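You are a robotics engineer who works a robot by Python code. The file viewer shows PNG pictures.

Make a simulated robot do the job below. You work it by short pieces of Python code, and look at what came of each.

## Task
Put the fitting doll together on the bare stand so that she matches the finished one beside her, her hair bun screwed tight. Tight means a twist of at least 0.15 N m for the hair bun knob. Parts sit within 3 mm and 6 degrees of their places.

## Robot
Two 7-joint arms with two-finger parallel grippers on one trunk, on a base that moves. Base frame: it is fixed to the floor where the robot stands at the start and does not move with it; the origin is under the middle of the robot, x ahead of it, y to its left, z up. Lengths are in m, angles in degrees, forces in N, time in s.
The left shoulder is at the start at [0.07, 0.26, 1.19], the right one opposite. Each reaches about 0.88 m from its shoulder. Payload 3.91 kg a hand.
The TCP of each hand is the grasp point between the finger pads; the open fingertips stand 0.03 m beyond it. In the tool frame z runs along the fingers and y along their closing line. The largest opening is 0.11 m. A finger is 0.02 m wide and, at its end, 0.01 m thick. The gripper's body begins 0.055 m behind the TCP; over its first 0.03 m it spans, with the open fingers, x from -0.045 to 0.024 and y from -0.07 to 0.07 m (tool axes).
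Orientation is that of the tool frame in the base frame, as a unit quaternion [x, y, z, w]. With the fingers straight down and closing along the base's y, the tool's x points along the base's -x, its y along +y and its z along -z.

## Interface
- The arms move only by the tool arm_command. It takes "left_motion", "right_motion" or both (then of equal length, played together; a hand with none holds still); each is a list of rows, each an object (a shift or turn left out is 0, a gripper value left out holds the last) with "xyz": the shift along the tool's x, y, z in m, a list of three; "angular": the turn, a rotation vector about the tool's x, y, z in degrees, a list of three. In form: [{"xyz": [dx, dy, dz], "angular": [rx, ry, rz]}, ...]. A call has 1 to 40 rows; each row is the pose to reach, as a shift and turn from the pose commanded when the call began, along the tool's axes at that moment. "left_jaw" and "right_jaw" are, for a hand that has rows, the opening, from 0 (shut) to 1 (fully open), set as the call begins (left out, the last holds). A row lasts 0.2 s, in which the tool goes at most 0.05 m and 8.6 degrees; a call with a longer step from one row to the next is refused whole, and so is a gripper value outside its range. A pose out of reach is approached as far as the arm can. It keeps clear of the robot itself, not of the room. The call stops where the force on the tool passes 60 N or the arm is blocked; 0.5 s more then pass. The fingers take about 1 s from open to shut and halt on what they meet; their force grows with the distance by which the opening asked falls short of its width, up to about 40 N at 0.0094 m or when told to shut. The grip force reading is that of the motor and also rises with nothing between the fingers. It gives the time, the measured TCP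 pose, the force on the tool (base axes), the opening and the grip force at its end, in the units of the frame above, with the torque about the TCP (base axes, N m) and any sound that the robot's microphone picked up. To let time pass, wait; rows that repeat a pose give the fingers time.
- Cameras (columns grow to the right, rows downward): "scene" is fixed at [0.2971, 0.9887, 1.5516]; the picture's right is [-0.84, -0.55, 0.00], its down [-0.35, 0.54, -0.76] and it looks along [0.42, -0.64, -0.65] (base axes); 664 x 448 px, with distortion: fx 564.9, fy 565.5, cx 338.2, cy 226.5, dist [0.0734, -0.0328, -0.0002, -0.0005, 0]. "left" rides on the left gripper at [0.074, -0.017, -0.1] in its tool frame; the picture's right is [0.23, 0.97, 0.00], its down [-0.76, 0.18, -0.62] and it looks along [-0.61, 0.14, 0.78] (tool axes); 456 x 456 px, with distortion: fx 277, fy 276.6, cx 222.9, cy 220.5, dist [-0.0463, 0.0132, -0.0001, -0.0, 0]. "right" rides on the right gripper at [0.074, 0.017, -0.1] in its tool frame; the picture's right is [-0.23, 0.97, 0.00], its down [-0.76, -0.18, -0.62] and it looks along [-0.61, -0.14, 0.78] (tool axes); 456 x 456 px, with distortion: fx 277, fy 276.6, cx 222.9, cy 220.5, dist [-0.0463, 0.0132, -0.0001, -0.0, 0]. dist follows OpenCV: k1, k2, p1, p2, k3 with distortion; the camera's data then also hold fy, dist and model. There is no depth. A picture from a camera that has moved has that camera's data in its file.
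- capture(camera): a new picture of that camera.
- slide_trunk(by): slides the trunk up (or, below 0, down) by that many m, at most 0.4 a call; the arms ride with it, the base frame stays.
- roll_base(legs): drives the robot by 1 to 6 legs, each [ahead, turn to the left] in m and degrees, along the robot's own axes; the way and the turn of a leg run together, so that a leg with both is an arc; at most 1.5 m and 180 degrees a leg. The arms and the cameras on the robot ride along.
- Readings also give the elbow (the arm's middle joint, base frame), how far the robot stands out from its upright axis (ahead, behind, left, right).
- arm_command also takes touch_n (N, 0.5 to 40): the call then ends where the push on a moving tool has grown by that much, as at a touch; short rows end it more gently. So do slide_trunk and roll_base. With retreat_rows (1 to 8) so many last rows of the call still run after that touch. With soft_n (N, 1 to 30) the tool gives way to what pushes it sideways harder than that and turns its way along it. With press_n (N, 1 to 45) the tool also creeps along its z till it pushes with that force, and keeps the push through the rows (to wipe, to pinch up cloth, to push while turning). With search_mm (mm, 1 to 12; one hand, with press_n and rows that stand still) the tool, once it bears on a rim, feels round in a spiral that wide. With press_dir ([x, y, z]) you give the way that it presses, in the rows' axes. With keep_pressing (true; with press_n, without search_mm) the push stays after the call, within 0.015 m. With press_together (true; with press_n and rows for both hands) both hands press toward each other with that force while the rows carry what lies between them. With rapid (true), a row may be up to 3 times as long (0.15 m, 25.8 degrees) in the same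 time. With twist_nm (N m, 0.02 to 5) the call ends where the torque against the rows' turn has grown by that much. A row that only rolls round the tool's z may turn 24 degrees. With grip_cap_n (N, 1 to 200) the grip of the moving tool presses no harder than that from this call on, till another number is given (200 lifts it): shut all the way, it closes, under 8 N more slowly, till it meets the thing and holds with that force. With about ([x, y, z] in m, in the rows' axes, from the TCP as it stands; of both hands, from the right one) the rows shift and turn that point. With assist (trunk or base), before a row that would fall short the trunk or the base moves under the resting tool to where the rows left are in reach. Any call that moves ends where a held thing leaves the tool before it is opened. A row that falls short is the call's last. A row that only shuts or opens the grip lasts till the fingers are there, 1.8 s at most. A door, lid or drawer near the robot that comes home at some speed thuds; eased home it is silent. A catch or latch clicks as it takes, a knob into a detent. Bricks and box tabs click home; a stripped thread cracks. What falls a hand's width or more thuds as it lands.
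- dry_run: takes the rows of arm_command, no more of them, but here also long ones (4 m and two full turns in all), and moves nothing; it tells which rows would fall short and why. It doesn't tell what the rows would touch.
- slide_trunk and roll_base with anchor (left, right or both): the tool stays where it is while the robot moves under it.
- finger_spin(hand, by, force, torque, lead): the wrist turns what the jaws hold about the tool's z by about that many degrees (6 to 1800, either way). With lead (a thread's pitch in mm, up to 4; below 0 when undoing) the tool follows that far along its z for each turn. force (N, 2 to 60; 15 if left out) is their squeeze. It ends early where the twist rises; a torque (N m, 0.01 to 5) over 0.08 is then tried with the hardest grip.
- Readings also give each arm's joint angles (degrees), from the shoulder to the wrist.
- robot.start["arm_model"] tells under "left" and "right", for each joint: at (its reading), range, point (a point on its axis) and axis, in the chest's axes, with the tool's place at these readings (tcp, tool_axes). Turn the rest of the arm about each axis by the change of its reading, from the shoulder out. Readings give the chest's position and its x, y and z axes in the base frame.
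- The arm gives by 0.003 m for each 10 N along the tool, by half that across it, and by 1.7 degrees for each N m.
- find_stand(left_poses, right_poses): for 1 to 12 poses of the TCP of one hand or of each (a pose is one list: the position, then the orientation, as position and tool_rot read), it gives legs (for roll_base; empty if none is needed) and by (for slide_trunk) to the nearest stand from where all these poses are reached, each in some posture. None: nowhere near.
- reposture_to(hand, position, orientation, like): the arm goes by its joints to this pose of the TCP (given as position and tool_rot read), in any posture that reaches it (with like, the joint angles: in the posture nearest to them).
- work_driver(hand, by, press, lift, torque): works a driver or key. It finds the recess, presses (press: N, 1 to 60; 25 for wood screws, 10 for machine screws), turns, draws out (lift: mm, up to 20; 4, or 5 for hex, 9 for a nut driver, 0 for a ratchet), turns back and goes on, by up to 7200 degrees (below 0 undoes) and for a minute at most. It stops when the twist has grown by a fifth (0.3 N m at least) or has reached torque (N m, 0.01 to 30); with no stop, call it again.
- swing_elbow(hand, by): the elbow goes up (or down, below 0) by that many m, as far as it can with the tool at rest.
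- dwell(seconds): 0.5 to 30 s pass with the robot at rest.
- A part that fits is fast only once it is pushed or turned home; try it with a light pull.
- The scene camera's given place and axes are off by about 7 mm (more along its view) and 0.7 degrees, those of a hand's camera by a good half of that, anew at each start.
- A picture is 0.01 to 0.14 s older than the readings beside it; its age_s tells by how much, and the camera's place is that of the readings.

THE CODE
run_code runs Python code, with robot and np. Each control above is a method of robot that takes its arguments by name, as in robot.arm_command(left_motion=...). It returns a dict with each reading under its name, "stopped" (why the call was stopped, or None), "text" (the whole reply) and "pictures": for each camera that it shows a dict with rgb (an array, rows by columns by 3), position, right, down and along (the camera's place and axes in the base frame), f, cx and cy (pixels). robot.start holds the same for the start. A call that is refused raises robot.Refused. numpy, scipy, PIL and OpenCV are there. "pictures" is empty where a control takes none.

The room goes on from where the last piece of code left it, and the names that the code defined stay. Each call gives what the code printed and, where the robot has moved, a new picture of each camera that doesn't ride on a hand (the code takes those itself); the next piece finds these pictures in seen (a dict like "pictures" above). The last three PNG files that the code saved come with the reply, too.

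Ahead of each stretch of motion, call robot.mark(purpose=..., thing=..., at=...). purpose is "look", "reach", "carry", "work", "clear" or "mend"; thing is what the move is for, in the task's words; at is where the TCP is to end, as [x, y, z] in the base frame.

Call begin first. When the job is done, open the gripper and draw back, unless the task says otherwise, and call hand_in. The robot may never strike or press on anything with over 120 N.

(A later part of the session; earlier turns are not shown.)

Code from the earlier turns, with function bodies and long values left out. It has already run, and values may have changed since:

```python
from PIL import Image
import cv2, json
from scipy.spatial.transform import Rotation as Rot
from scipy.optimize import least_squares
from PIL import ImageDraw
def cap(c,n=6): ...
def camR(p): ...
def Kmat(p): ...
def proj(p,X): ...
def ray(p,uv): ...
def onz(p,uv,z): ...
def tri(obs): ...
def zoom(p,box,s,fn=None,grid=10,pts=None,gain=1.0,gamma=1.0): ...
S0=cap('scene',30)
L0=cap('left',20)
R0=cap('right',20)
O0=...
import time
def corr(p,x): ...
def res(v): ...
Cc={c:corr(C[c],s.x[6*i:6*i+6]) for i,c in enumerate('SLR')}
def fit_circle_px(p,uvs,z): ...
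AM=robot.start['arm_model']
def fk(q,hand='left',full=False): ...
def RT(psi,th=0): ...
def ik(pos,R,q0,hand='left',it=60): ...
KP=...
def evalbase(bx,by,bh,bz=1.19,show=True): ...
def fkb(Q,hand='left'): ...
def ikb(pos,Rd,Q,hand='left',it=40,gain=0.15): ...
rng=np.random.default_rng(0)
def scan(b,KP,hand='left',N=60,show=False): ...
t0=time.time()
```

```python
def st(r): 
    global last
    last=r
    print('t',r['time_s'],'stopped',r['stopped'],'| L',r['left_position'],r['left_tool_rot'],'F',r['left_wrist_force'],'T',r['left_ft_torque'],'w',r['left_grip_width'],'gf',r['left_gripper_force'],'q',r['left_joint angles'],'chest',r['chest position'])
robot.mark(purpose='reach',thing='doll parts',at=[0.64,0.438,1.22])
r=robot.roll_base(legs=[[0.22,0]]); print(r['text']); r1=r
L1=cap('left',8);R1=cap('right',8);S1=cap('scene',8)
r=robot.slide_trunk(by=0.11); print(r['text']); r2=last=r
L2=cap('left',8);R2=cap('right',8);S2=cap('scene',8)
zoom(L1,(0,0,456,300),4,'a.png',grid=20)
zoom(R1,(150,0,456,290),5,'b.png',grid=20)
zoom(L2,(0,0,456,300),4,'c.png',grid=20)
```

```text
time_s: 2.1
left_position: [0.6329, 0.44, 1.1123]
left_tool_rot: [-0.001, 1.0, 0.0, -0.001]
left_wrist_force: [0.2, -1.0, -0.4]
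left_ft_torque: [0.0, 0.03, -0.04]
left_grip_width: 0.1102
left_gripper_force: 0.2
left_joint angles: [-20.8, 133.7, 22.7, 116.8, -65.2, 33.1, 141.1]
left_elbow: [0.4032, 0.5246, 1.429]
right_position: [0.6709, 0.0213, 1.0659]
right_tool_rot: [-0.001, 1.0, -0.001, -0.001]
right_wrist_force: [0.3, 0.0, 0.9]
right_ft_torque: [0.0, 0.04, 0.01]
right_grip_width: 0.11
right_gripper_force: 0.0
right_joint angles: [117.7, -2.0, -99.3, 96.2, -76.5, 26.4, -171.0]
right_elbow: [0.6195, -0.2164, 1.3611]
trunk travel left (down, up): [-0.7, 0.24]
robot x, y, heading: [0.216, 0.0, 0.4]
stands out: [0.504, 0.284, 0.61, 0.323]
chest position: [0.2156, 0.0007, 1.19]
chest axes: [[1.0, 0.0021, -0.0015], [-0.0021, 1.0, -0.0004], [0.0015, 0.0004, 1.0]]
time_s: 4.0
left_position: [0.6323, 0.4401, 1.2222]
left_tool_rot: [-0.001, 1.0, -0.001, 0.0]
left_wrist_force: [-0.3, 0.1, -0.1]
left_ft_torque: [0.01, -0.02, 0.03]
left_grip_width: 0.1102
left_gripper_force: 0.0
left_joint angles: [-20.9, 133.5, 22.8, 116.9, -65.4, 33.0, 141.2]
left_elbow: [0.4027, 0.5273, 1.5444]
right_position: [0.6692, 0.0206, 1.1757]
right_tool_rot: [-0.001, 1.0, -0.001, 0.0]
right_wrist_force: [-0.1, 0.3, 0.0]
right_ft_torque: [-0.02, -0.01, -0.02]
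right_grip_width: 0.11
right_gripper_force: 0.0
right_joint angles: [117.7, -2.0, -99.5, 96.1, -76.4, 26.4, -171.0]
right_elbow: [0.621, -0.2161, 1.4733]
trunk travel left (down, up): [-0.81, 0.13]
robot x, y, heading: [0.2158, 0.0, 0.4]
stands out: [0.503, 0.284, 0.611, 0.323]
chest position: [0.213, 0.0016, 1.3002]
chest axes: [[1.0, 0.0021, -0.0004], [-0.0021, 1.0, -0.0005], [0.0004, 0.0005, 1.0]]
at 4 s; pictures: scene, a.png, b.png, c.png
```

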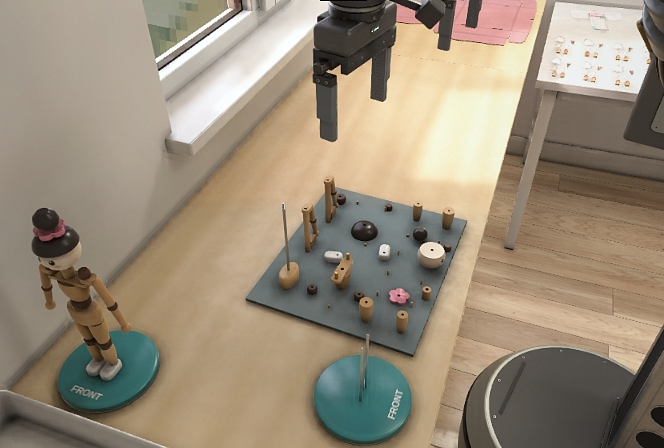

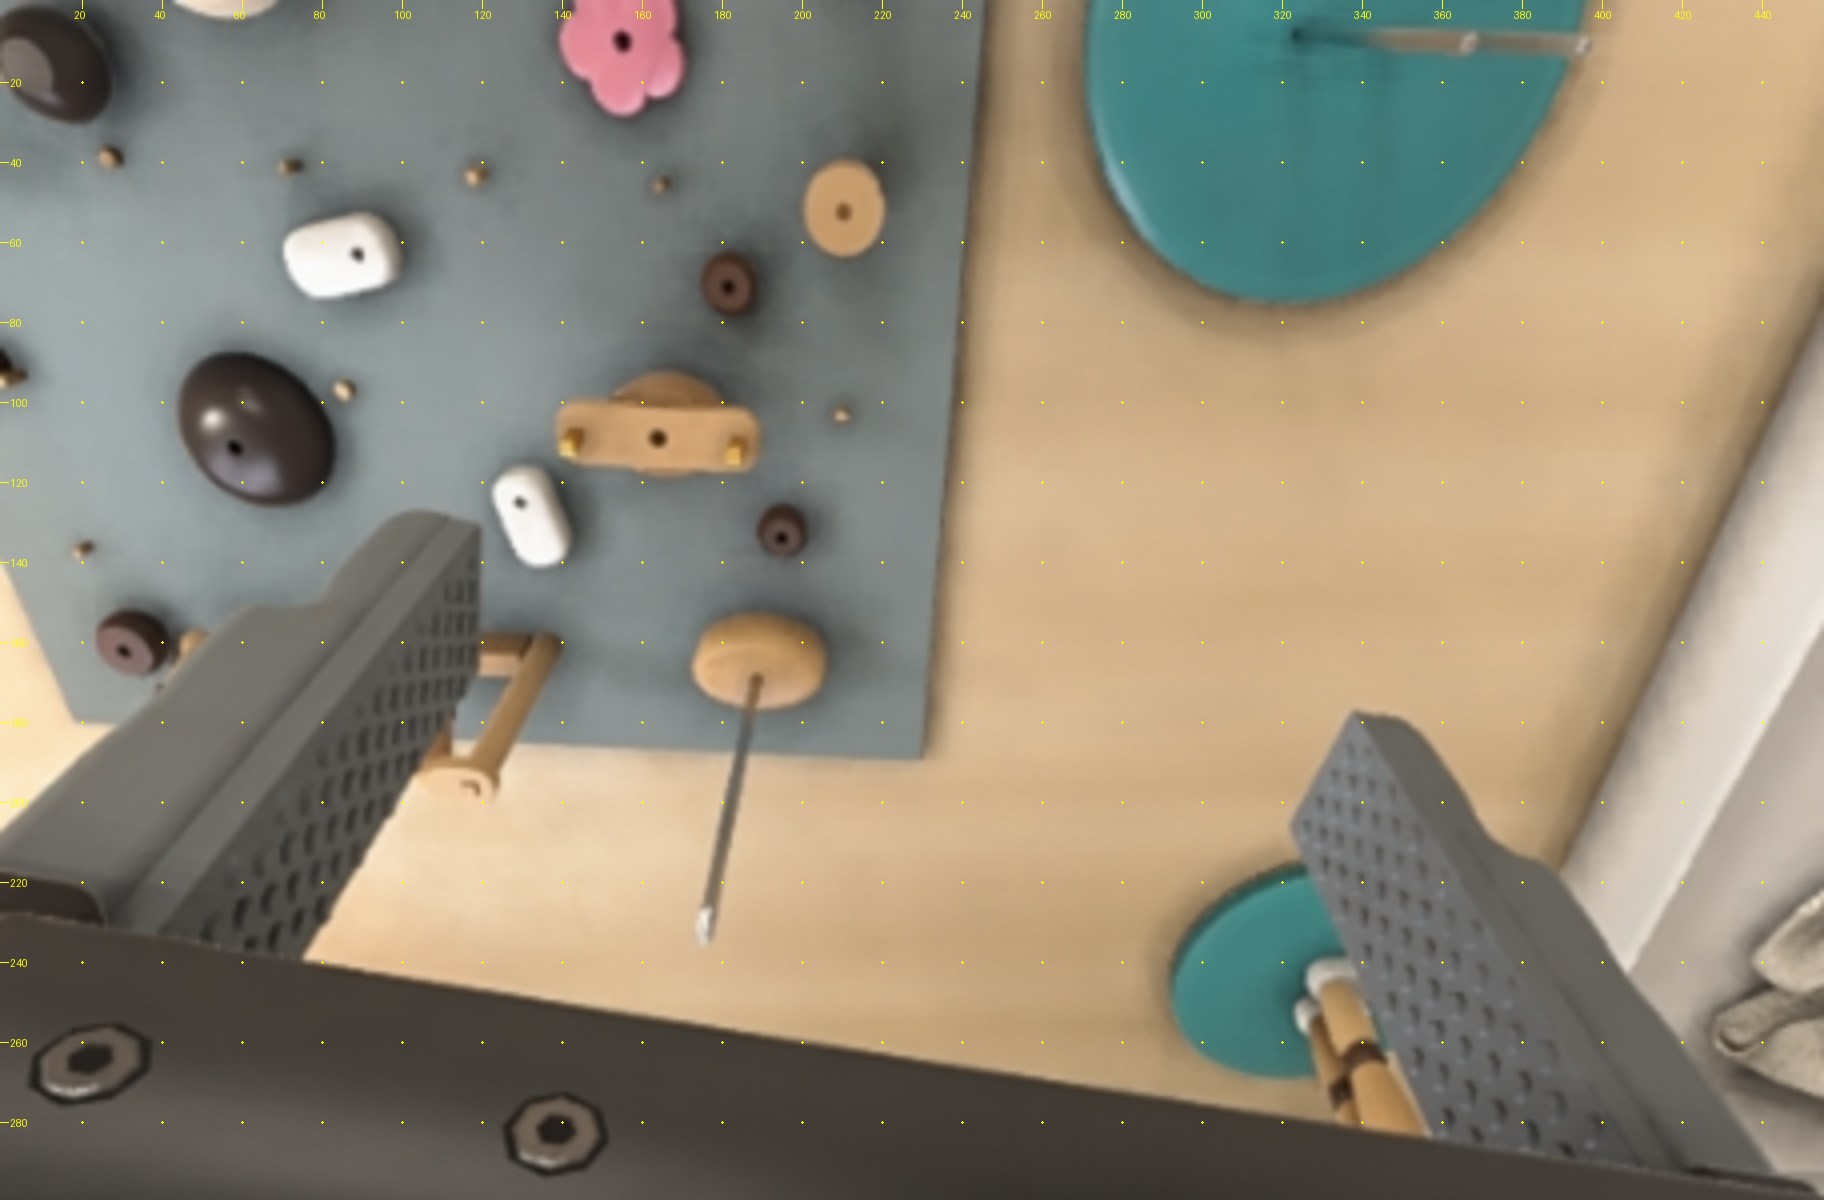

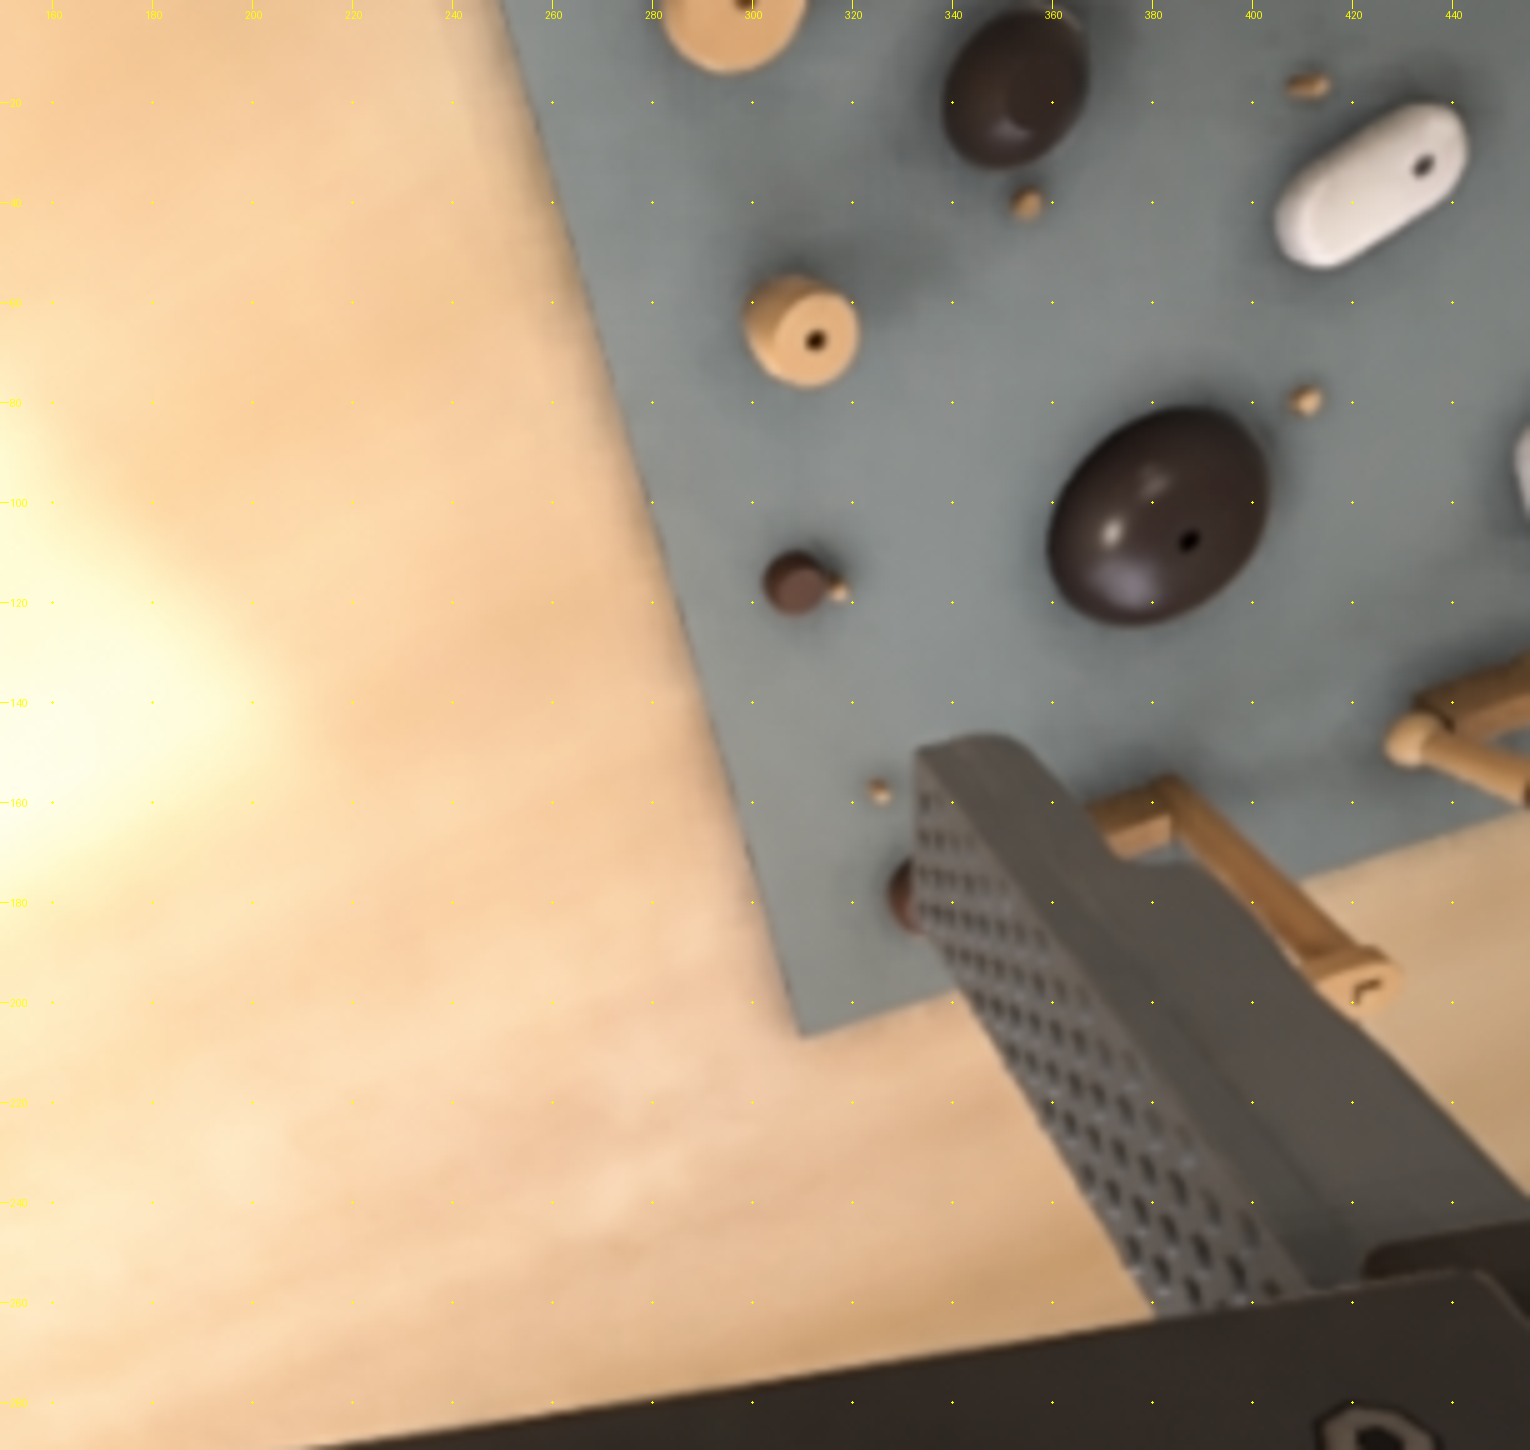

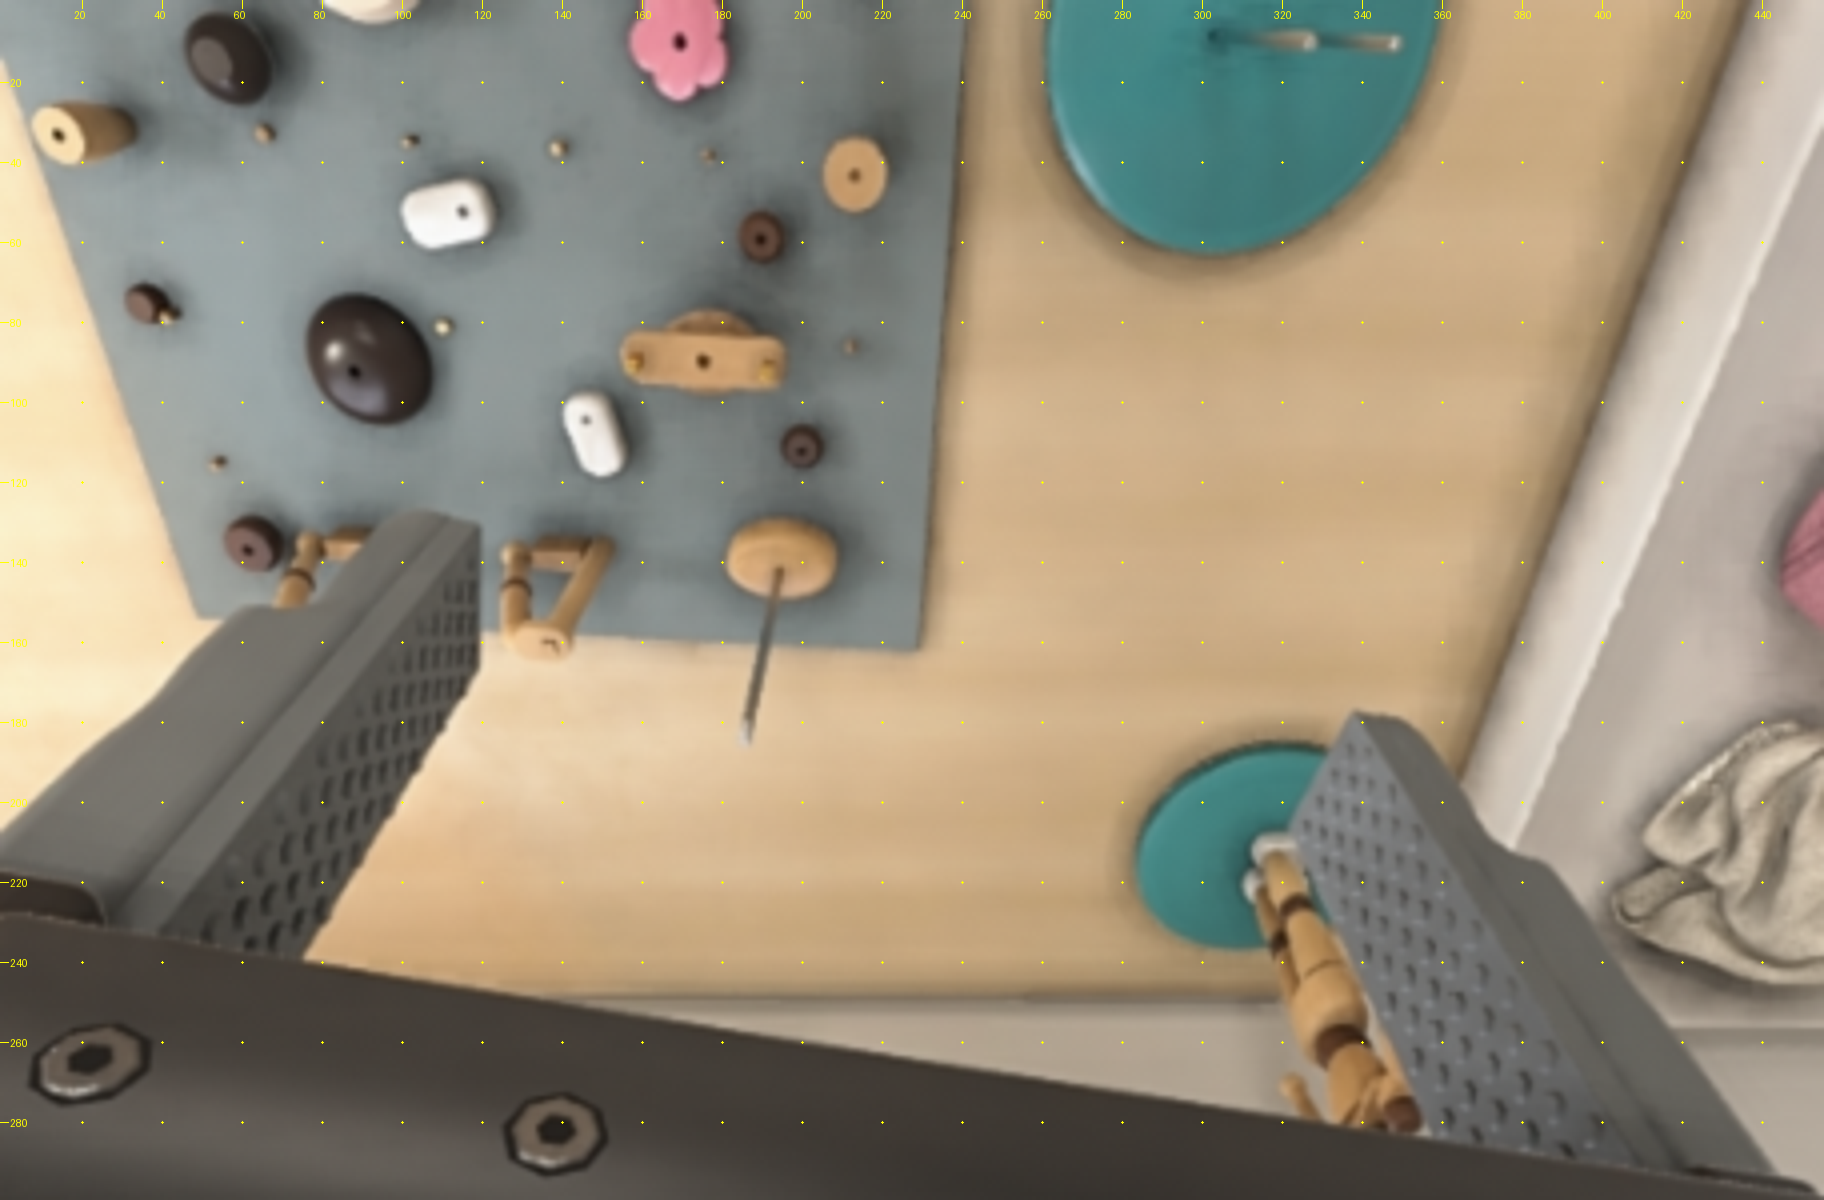

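```python
from scipy.ndimage import map_coordinates
from scipy.sparse import lil_matrix
def gray(p): return p['f32'].mean(2)
def blob(p,uv,r=2.8,sign=-1,it=4):
    g=gray(p); uv=np.array(uv,float)
    a=np.linspace(0,2*np.pi,32,endpoint=False)
    xs=np.arange(-r,r+.01,0.25); dx,dy=np.meshgrid(xs,xs); m=dx**2+dy**2<=r*r
    for k in range(it):
        ring=map_coordinates(g,[uv[1]+r*np.sin(a),uv[0]+r*np.cos(a)],order=1,mode='nearest')
        v=map_coordinates(g,[uv[1]+dy,uv[0]+dx],order=1,mode='nearest')
        w=sign*(v-np.median(ring))*m; w=np.clip(w-0.35*w.max(),0,None)
        if w.sum()<=0: break
        uv=uv+[(w*dx).sum()/w.sum(),(w*dy).sum()/w.sum()]
    return uv
V={'S0':S0,'L0':L0,'R0':R0,'L1':L1,'R1':R1,'L2':L2,'R2':R2}
OBS={}
def add(name,view,uv,ref=None,sig=0.25,r=2.8):
    uv=np.array(uv,float)
    if ref: 
        u2=blob(V[view],uv,r,ref)
        if np.linalg.norm(u2-uv)<max(1.5,r*0.6): uv=u2
        else: print('no refine',name,view,u2-uv)
    OBS.setdefault(name,{})[view]=(uv,sig)
holes=['neck','flower','shinA','thighA','kneeA','kneeB','chest','shoeA','shinB','thighB','head']
for k,o in O0.items():
    if k in('c1','c2','capA'): continue
    for c,uv in o.items(): add(k,c+'0',uv,-1 if k in holes else None,0.25 if k in holes else 0.5,r=2.5)
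for k,uv in dict(shoeB=(383.8,252),hair=(364.2,224.4),waist=(339.6,195.8),).items(): add(k,'S0',uv,-1,r=2.3)
for k,uv in dict(spt=(282.7,202.6),spb=(287.9,269.4),c3=(245.5,297.7),c4=(334,186.5),arm1=(305,207.6),arm2=(327.3,179.3)).items(): add(k,'S0',uv,sig=0.6)
for k,uv in dict(flower=(155,9.8),thighA=(210.3,52.4),kneeA=(181.5,71),kneeB=(194.8,133.8),chest=(163.9,109),shoeA=(129.4,124.9),shoeB=(88.8,63),hair=(58.2,111.2),waist=(30.4,162.2)).items(): add(k,'L1',uv,-1,r=3.2)
for k,uv in dict(spt=(175.3,234),spb=(188.5,169.6),c3=(230,189),c4=(18,179.6),arm1=(117,196.8),peg1=(183,113.3),peg2=(141.6,111.3),r1t=(366.5,10.3),r2t=(395.2,10.6),r1b=(324,8.3)).items(): add(k,'L1',uv,sig=0.6)
for k,uv in dict(flower=(169.3,9.8),thighA=(213,43.3),kneeA=(189.6,59.2),kneeB=(199.8,112),chest=(175.2,89.7),shoeA=(146,104.4),shoeB=(115,52.3),hair=(87.8,92.3),waist=(61.3,137),shinB=(14,33)).items(): add(k,'L2',uv,-1,r=2.8)
for k,uv in dict(spt=(185.9,184.5),spb=(194.2,142),c3=(228.6,161.8),c4=(49,153.6),arm1=(137,160.6),r1t=(326.8,9.6),r2t=(348.2,10.1),r1b=(303,8.3)).items(): add(k,'L2',uv,sig=0.6)
for k,uv in dict(shinB=(312.6,67.6),hair=(387.2,107.6),shoeB=(434.2,32.6)).items(): add(k,'R1',uv,-1,r=3.5)
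for k,uv in dict(capB=(309.5,117.2),c4=(310,206.8),arm2=(423,198)).items(): add(k,'R1',uv,sig=0.6)
CAL={'scene':np.zeros(6),'left':np.zeros(6),'right':np.zeros(6)}; VC={}; W={}
EQZ=[('shinA','shinB'),('thighA','thighB'),('kneeA','kneeB'),('c3','c4'),('r1t','r2t'),('r1b','r2b'),('peg1','peg2'),('shoeA','shoeB'),('arm1','arm2')]
EQXY=[('r1t','r1b'),('r2t','r2b'),('spt','spb')]
def vcorr(p,d):
    q=dict(p); q['position']=p['position']+d[:3]*1e-3; q['right'],q['down'],q['along']=camR(p)@Rot.from_rotvec(np.radians(d[3:])).as_matrix().T; return q
def cam(v):
    p=V[v] if isinstance(v,str) else v
    q=corr(p,CAL[p['name']])
    return vcorr(q,VC[v]) if isinstance(v,str) and v in VC else q
EXTRA=[]
def BA(verbose=True,show=None):
    names=[k for k in OBS if len(OBS[k])>=2]; views=sorted({v for k in names for v in OBS[k] if V[v]['name']!='scene'})
    allv=sorted({v for k in names for v in OBS[k]})
    X0=np.array([W[k] if k in W else tri([(cam(v),o[0]) for v,o in OBS[k].items()])[0] for k in names])
    ni={k:i for i,k in enumerate(names)}; vi={v:i for i,v in enumerate(views)}; cn=['scene','left','right']; o1=18; o2=18+6*len(views)
    per={v:([ni[k] for k in names if v in OBS[k]],np.array([OBS[k][v][0] for k in names if v in OBS[k]]),np.array([OBS[k][v][1] for k in names if v in OBS[k]])) for v in allv}
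    def res(x):
        X=x[o2:].reshape(-1,3)*1e-3; r=[]
        for v in allv:
            ci=cn.index(V[v]['name']); q=corr(V[v],x[6*ci:6*ci+6])
            if v in vi: q=vcorr(q,x[o1+6*vi[v]:o1+6*vi[v]+6])
            idx,uv,sg=per[v]; r.append(((proj(q,X[idx])-uv)/sg[:,None]).ravel())
        r+=[x[0:3]/[4,4,6],x[3:6]/0.45,x[6:9]/2.3,x[9:12]/0.25,x[12:15]/2.3,x[15:18]/0.25]
        r.append((x[o1:o2].reshape(-1,6)/[.4,.4,.4,.05,.05,.05]).ravel())
        for a,b in EQZ:
            if a in ni and b in ni: r.append([(X[ni[a],2]-X[ni[b],2])/3e-4])
        for a,b in EQXY:
            if a in ni and b in ni: r.append((X[ni[a],:2]-X[ni[b],:2])/2e-4)
        for f in EXTRA: r.append(f(x))
        return np.concatenate(r)
    x0=np.r_[np.concatenate([CAL[c] for c in cn]),np.concatenate([VC.get(v,np.zeros(6)) for v in views]),X0.ravel()*1e3]
    s=least_squares(res,x0,loss='soft_l1',f_scale=1.5,x_scale='jac',max_nfev=30)
    sd=np.sqrt(np.diag(np.linalg.pinv(s.jac.T@s.jac)))
    for i,c in enumerate(cn): CAL[c]=s.x[6*i:6*i+6]
    for v in views: VC[v]=s.x[o1+6*vi[v]:o1+6*vi[v]+6]
    for k in names: W[k]=s.x[o2+3*ni[k]:o2+3*ni[k]+3]*1e-3
    if verbose:
        print('cost',round(s.cost,1),'n',len(s.fun)-len(x0))
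        for i,c in enumerate(cn): print(c,np.round(CAL[c],2),'+-',np.round(sd[6*i:6*i+6],2))
        for v in views[-8:]: print(v,np.round(VC[v],2))
        for k in (show or names): print(k,W[k],np.round(sd[o2+3*ni[k]:o2+3*ni[k]+3],1),{v:tuple(np.round(proj(cam(v),W[k])-o[0],1).tolist()) for v,o in OBS[k].items() if np.linalg.norm(proj(cam(v),W[k])-o[0])>2*o[1]})
BA()
```

```text
no refine kneeB L0 [ 1.3139 -1.5539]
cost 25.4 n 117
scene [ 1.98  0.9  -5.07 -0.08  0.22  0.06] +- [2.77 2.69 3.24 0.13 0.13 0.15]
left [-1.8   2.5   3.98  0.22  0.12 -0.03] +- [1.98 2.13 2.47 0.12 0.13 0.12]
right [-0.02 -1.99 -2.7  -0.29  0.03  0.01] +- [1.93 2.24 2.51 0.23 0.19 0.16]
L0 [-0.07  0.08  0.09 -0.01 -0.01  0.01]
L1 [ 0.15 -0.54 -0.   -0.04 -0.01 -0.05]
L2 [ 0.03  0.34 -0.11  0.05  0.01  0.03]
R0 [ 0.03 -0.2  -0.04 -0.02  0.   -0.02]
R1 [-0.11  0.22  0.06  0.02  0.01  0.02]
neck [0.5488 0.3139 0.8107] [2.4 2.  2.7] {}
flower [0.5894 0.3432 0.7968] [2.3 1.9 2.6] {}
shinA [0.5501 0.4068 0.831 ] [2.3 1.9 2.6] {}
thighA [0.6144 0.418  0.833 ] [2.3 1.9 2.5] {}
kneeA [0.6486 0.3847 0.8029] [2.3 2.  2.6] {}
kneeB [0.7301 0.4167 0.8028] [2.4 2.  2.6] {}
chest [0.6941 0.3707 0.8305] [2.3 2.  2.6] {}
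peg1 [0.6887 0.3976 0.8465] [2.4 2.  2.8] {}
peg2 [0.6981 0.3446 0.8465] [2.4 2.  2.8] {}
shoeA [0.7385 0.319  0.8027] [2.4 2.  2.6] {}
shinB [0.6665 0.1222 0.831 ] [2.3 2.  2.6] {}
thighB [0.6026 0.1112 0.833 ] [2.4 2.  2.5] {}
head [0.5819 0.2293 0.8253] [2.3 2.  2.6] {}
capB [0.7328 0.1238 0.7981] [2.5 2.1 2.9] {}
r1b [0.5409 0.5409 0.7971] [2.3 2.  2.7] {}
r1t [0.5409 0.5408 0.9229] [2.3 2.  2.5] {}
r2b [0.5352 0.5649 0.7971] [2.3 2.  2.7] {}
r2t [0.5352 0.5649 0.9229] [2.3 2.  2.5] {}
p1 [0.6355 0.2993 0.7989] [2.4 2.1 2.8] {}
p2 [0.5608 0.3477 0.7998] [2.5 2.2 3.2] {}
p3 [0.7152 0.2519 0.7923] [2.9 2.5 3.5] {}
shoeB [0.6655 0.2637 0.8027] [2.3 2.  2.6] {}
hair [0.7377 0.2189 0.8085] [2.4 2.  2.7] {}
waist [0.8366 0.16   0.8037] [2.7 2.5 3.3] {}
spt [0.7826 0.4168 0.9739] [2.5 2.  2.7] {}
spb [0.7826 0.4168 0.819 ] [2.5 2.  3.2] {}
c3 [0.8227 0.4945 0.7881] [2.6 2.2 3. ] {}
c4 [0.8874 0.1211 0.7881] [2.8 2.3 3. ] {'S0': (-3.7, -1.0)}
arm1 [0.8035 0.3285 0.8965] [2.5 2.1 2.7] {}
arm2 [0.8203 0.2301 0.8966] [2.6 2.1 2.7] {}
at 4 s; pictures: none, as the robot has not moved
```

```python
def pose(r,h='left'): return np.array(r[h+'_position']),Rot.from_quat(r[h+'_tool_rot']).as_matrix()
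p,R=pose(robot.start)
print('cam in tool',R.T@(L0['position']-p),camR(L0)@R)
for r_,L in((r1,L1),(r2,L2)):
    p,R=pose(r_); print('cam in tool',R.T@(L['position']-p))
TC={'position':np.array([0.074,-0.017,-0.1]),'right':np.array([.228,.9736,0]),'down':np.array([-.7609,.1781,-.6239]),'along':np.array([-.6075,.1422,.7815])}
for k in('f','fy','cx','cy','dist','name'): TC[k]=L0[k]
def tcam(): return corr(TC,CAL['left'])
fp=[[x,y,z] for y in(-.0551,.0551) for x in(.01,-.01) for z in (0.03,0.02,0.01,0)]+[[.01,-.0651,.03],[.01,.0651,.03]]
print(proj(tcam(),fp),proj(TC,fp))
a=zoom(L1,(70,110,140,200),10,pts=proj(tcam(),fp));b=zoom(L1,(310,160,380,250),10,pts=proj(tcam(),fp))
im=Image.new('RGB',(1400,900));im.paste(a,(0,0));im.paste(b,(700,0));im.save('a.png')
p,R=pose(r1); 
zoom(S1,(280,0,480,220),6,'b.png',gamma=0.6,pts=proj(cam(S1),[p+R@np.array(f) for f in fp+[[-.01,-.0651,.03],[-.01,.0651,.03]]+[[x,y,z] for x in(-.045,.024) for y in(-.07,.07) for z in(-.055,-.085)]+[[.074,-.017,-.1]]]))
```

```text
cam in tool [ 0.0737 -0.0173 -0.1003] [[ 0.228   0.9737 -0.0001]
 [-0.7609  0.1781 -0.6239]
 [-0.6075  0.1423  0.7815]]
cam in tool [ 0.0726 -0.0161 -0.1003]
cam in tool [ 0.0734 -0.0176 -0.1011]
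[[119.057  132.385 ]
 [112.4647 140.7398]
 [104.9999 150.2325]
 [ 96.4816 161.1067]
 [118.9669 168.7517]
 [112.9863 178.4881]
 [106.2986 189.4132]
 [ 98.7748 201.7517]
 [331.1225 178.0407]
 [337.1358 188.0683]
 [343.8384 199.2846]
 [351.352  211.9067]
 [315.2119 207.5042]
 [319.9113 218.2627]
 [325.099  230.1794]
 [330.8521 243.444 ]
 [ 97.711  127.9687]
 [347.934  181.8057]] [[117.941  141.0097]
 [111.5016 149.5609]
 [104.2381 159.2389]
 [ 95.9855 170.2764]
 [117.8602 175.7773]
 [112.0022 185.567 ]
 [105.472  196.5171]
 [ 98.1509 208.8397]
 [324.411  184.8323]
 [329.9287 194.8839]
 [336.0612 206.0935]
 [342.9139 218.6659]
 [309.3372 213.1465]
 [313.6547 223.8542]
 [318.4095 235.6851]
 [323.6687 248.8181]
 [ 97.2134 136.7588]
 [340.8446 188.4421]]
at 4 s; pictures: a.png, b.png
```

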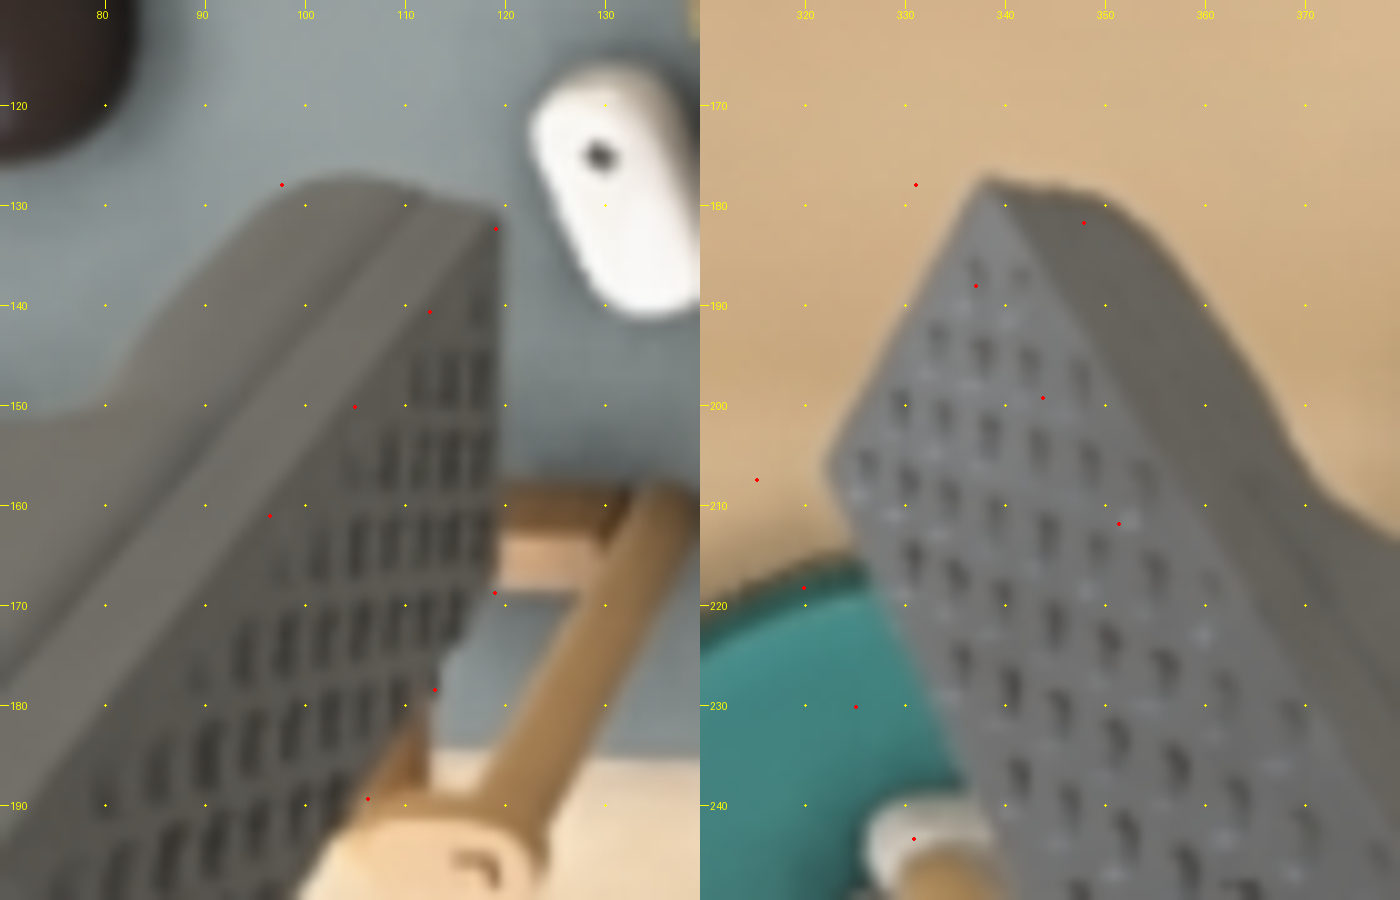

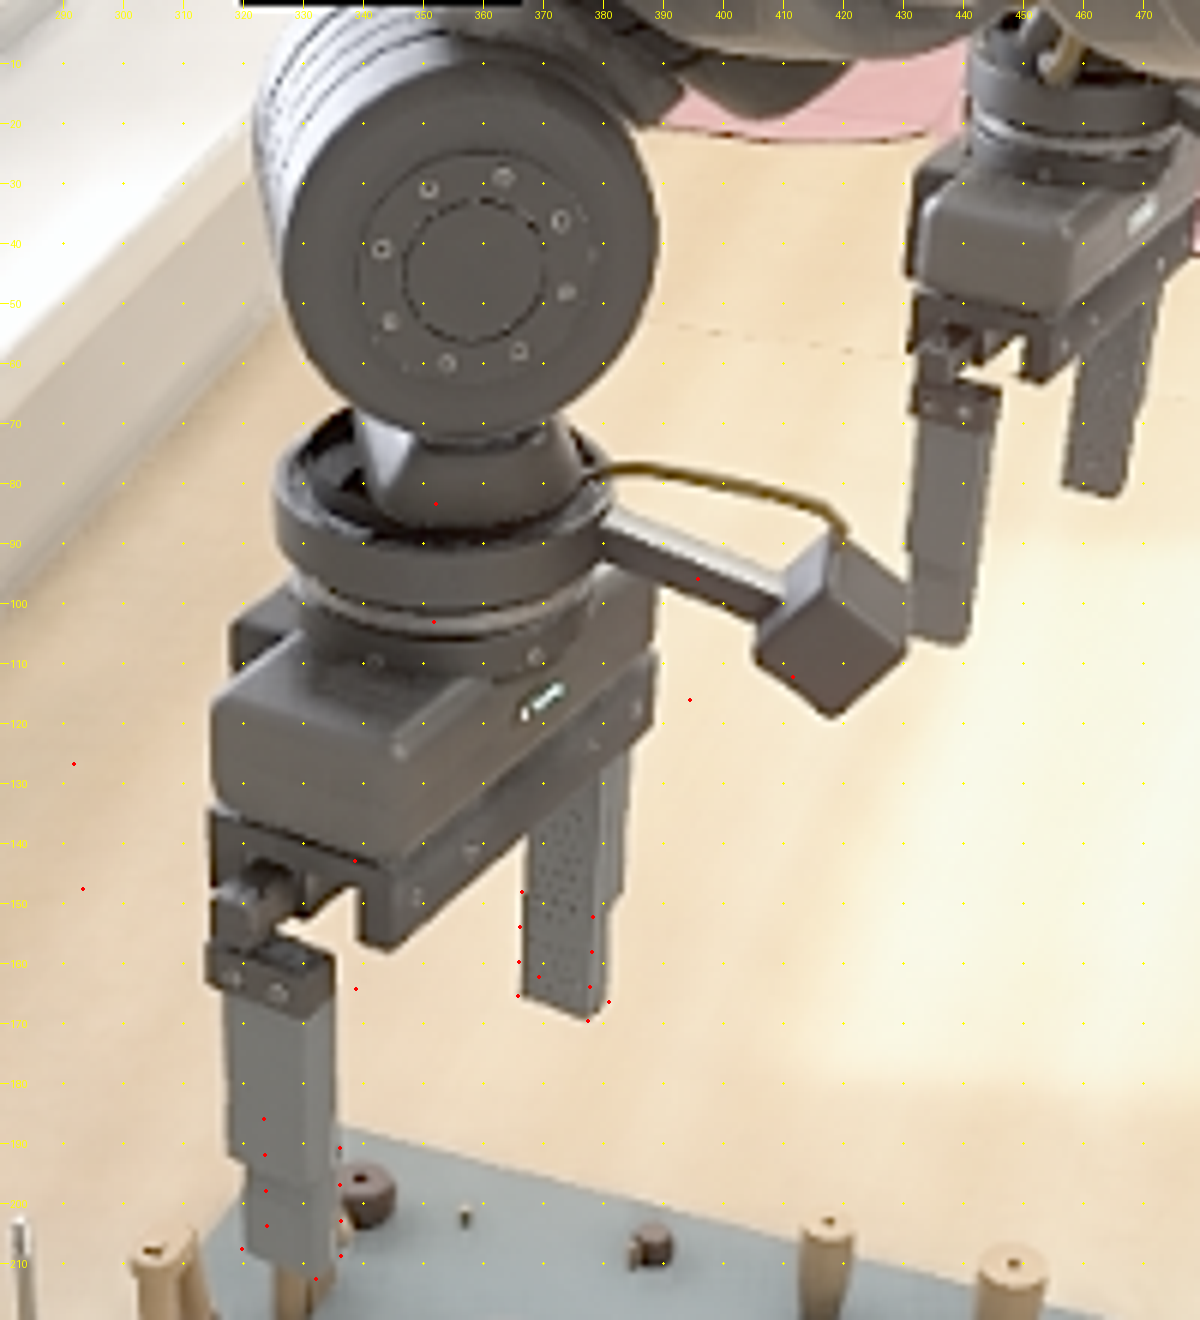

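```python
print(L1['read'])
FO=[([.01,-.0551,.03],(119.6,130.6)),([-.01,-.0551,.03],(119.4,167.3)),([.01,.0551,.03],(337.6,176.8)),([-.01,.0551,.03],(321.8,206.2))]
EXTRA[:]=[lambda x:((proj(corr(TC,x[6:12]),[f[0] for f in FO])-np.array([f[1] for f in FO]))/0.7).ravel()]
del OBS['c4']['S0']
BA()
print(proj(tcam(),[f[0] for f in FO])-np.array([f[1] for f in FO]),tcam()['position'])
def rect(c,ctr,half=0.03,px=0.0001,ang=0,gain=1,gamma=1,ex=None,ey=None,marks=None,grid=0.005):
    # top view on the plane through ctr; picture right = ex, picture up = ey
    ctr=np.array(ctr,float); n=int(round(half/px)); a=np.radians(ang)
    if ex is None: ex=np.array([np.cos(a),np.sin(a),0]); ey=np.array([-np.sin(a),np.cos(a),0])
    u,v=np.meshgrid(np.arange(-n,n+1)*px,-np.arange(-n,n+1)*px)
    uv=proj(c,(ctr+u[...,None]*ex+v[...,None]*ey).reshape(-1,3)).reshape(2*n+1,2*n+1,2).astype(np.float32)
    o=cv2.remap(c['f32'],uv[...,0],uv[...,1],cv2.INTER_CUBIC)
    im=Image.fromarray(np.clip(255*(np.clip(o*gain,0,255)/255)**gamma,0,255).astype(np.uint8)); d=ImageDraw.Draw(im)
    if grid:
        k=int(half/grid)
        for i in range(-k,k+1):
            for j in range(-k,k+1):
                X=n+i*grid/px;Y=n+j*grid/px; s=5 if i==j==0 else 2 if (i==0 or j==0) else 1
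                col=(255,0,0) if (i==0 or j==0) else (255,255,0)
                d.line([(X-s,Y),(X+s,Y)],fill=col);d.line([(X,Y-s),(X,Y+s)],fill=col)
    for m in (marks if marks is not None else []):
        X=n+(m-ctr)@ex/px;Y=n-(m-ctr)@ey/px; d.ellipse([X-1.5,Y-1.5,X+1.5,Y+1.5],fill=(0,255,255))
    return im
def sheet(ims,fn,cols=3):
    w=max(i.size[0] for i in ims);h=max(i.size[1] for i in ims); rows=(len(ims)+cols-1)//cols
    S=Image.new('RGB',(w*min(cols,len(ims)),h*rows))
    for k,i in enumerate(ims): S.paste(i,((k%cols)*w,(k//cols)*h))
    S.save(fn)
sheet([rect(cam(v),W['shoeB'],ang=-62) for v in('L1','R1','S0')]+[rect(cam(v),W['shoeA'],ang=35) for v in('L1','L2','S0')],'a.png')
```

```text
{'stopped': None, 'taken': ''}
cost 20.3 n 123
scene [-0.39  0.78 -0.78 -0.05  0.16  0.  ] +- [2.06 2.19 2.22 0.13 0.13 0.14]
left [-3.57  2.47  7.98  0.23  0.17 -0.1 ] +- [0.41 0.38 0.5  0.12 0.13 0.1 ]
right [-0.19 -2.01  0.15 -0.23  0.12 -0.  ] +- [1.55 1.73 1.35 0.21 0.19 0.15]
L0 [-0.04  0.16  0.12  0.   -0.02  0.01]
L1 [ 0.1  -0.61  0.04 -0.05 -0.01 -0.04]
L2 [-0.02  0.29 -0.12  0.04  0.02  0.03]
R0 [-0.01 -0.15 -0.09 -0.02  0.01 -0.01]
R1 [-0.03  0.15  0.05  0.01  0.    0.01]
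neck [0.5514 0.3128 0.808 ] [0.9 0.9 1.7] {}
flower [0.5921 0.3419 0.794 ] [0.8 0.8 1.4] {}
shinA [0.5529 0.4055 0.8283] [0.8 0.7 1.3] {}
thighA [0.6172 0.4167 0.8302] [0.8 0.7 1.2] {}
kneeA [0.6513 0.3834 0.8002] [0.8 0.8 1.4] {}
kneeB [0.7327 0.4152 0.8001] [1.  0.9 1.4] {}
chest [0.6967 0.3693 0.8278] [0.9 0.8 1.4] {}
peg1 [0.6914 0.3962 0.8438] [1.1 0.9 1.6] {}
peg2 [0.7006 0.3433 0.8438] [1.2 1.  1.6] {}
shoeA [0.741  0.3177 0.8   ] [1.  1.  1.4] {}
shinB [0.6688 0.121  0.8283] [1.  1.2 1.3] {}
thighB [0.6049 0.11   0.8302] [1.1 1.2 1.2] {}
head [0.5842 0.2282 0.8226] [0.9 1.1 1.4] {}
capB [0.7351 0.1225 0.7955] [1.4 1.3 1.8] {}
r1b [0.5439 0.5395 0.7943] [0.8 0.8 1.4] {}
r1t [0.5439 0.5395 0.9201] [0.7 0.8 1. ] {}
r2b [0.5382 0.5635 0.7943] [0.7 0.8 1.4] {}
r2t [0.5382 0.5635 0.9201] [0.7 0.8 1. ] {}
p1 [0.6379 0.2981 0.7962] [1.1 1.1 1.7] {}
p2 [0.5634 0.3465 0.7971] [1.3 1.2 2.3] {}
p3 [0.7176 0.2505 0.7896] [2.  1.8 2.7] {}
shoeB [0.668  0.2625 0.8   ] [0.9 1.  1.4] {}
hair [0.7401 0.2176 0.8059] [1.1 1.1 1.4] {}
waist [0.8389 0.1586 0.801 ] [1.8 1.8 2.4] {}
spt [0.7851 0.4153 0.9711] [1.3 0.9 1.6] {}
spb [0.7851 0.4153 0.8164] [1.3 0.9 2.2] {}
c3 [0.8253 0.4928 0.7855] [1.5 1.2 1.9] {}
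c4 [0.8904 0.1196 0.7855] [1.8 1.6 1.9] {}
arm1 [0.8058 0.3271 0.894 ] [1.4 1.1 1.6] {}
arm2 [0.8227 0.2288 0.894 ] [1.5 1.3 1.6] {}
[[ 0.1656 -0.7985]
 [ 0.2633  0.1243]
 [ 0.0835 -0.0292]
 [-0.8777  0.8848]] [ 0.0665 -0.0189 -0.0953]
at 4 s; pictures: a.png
```

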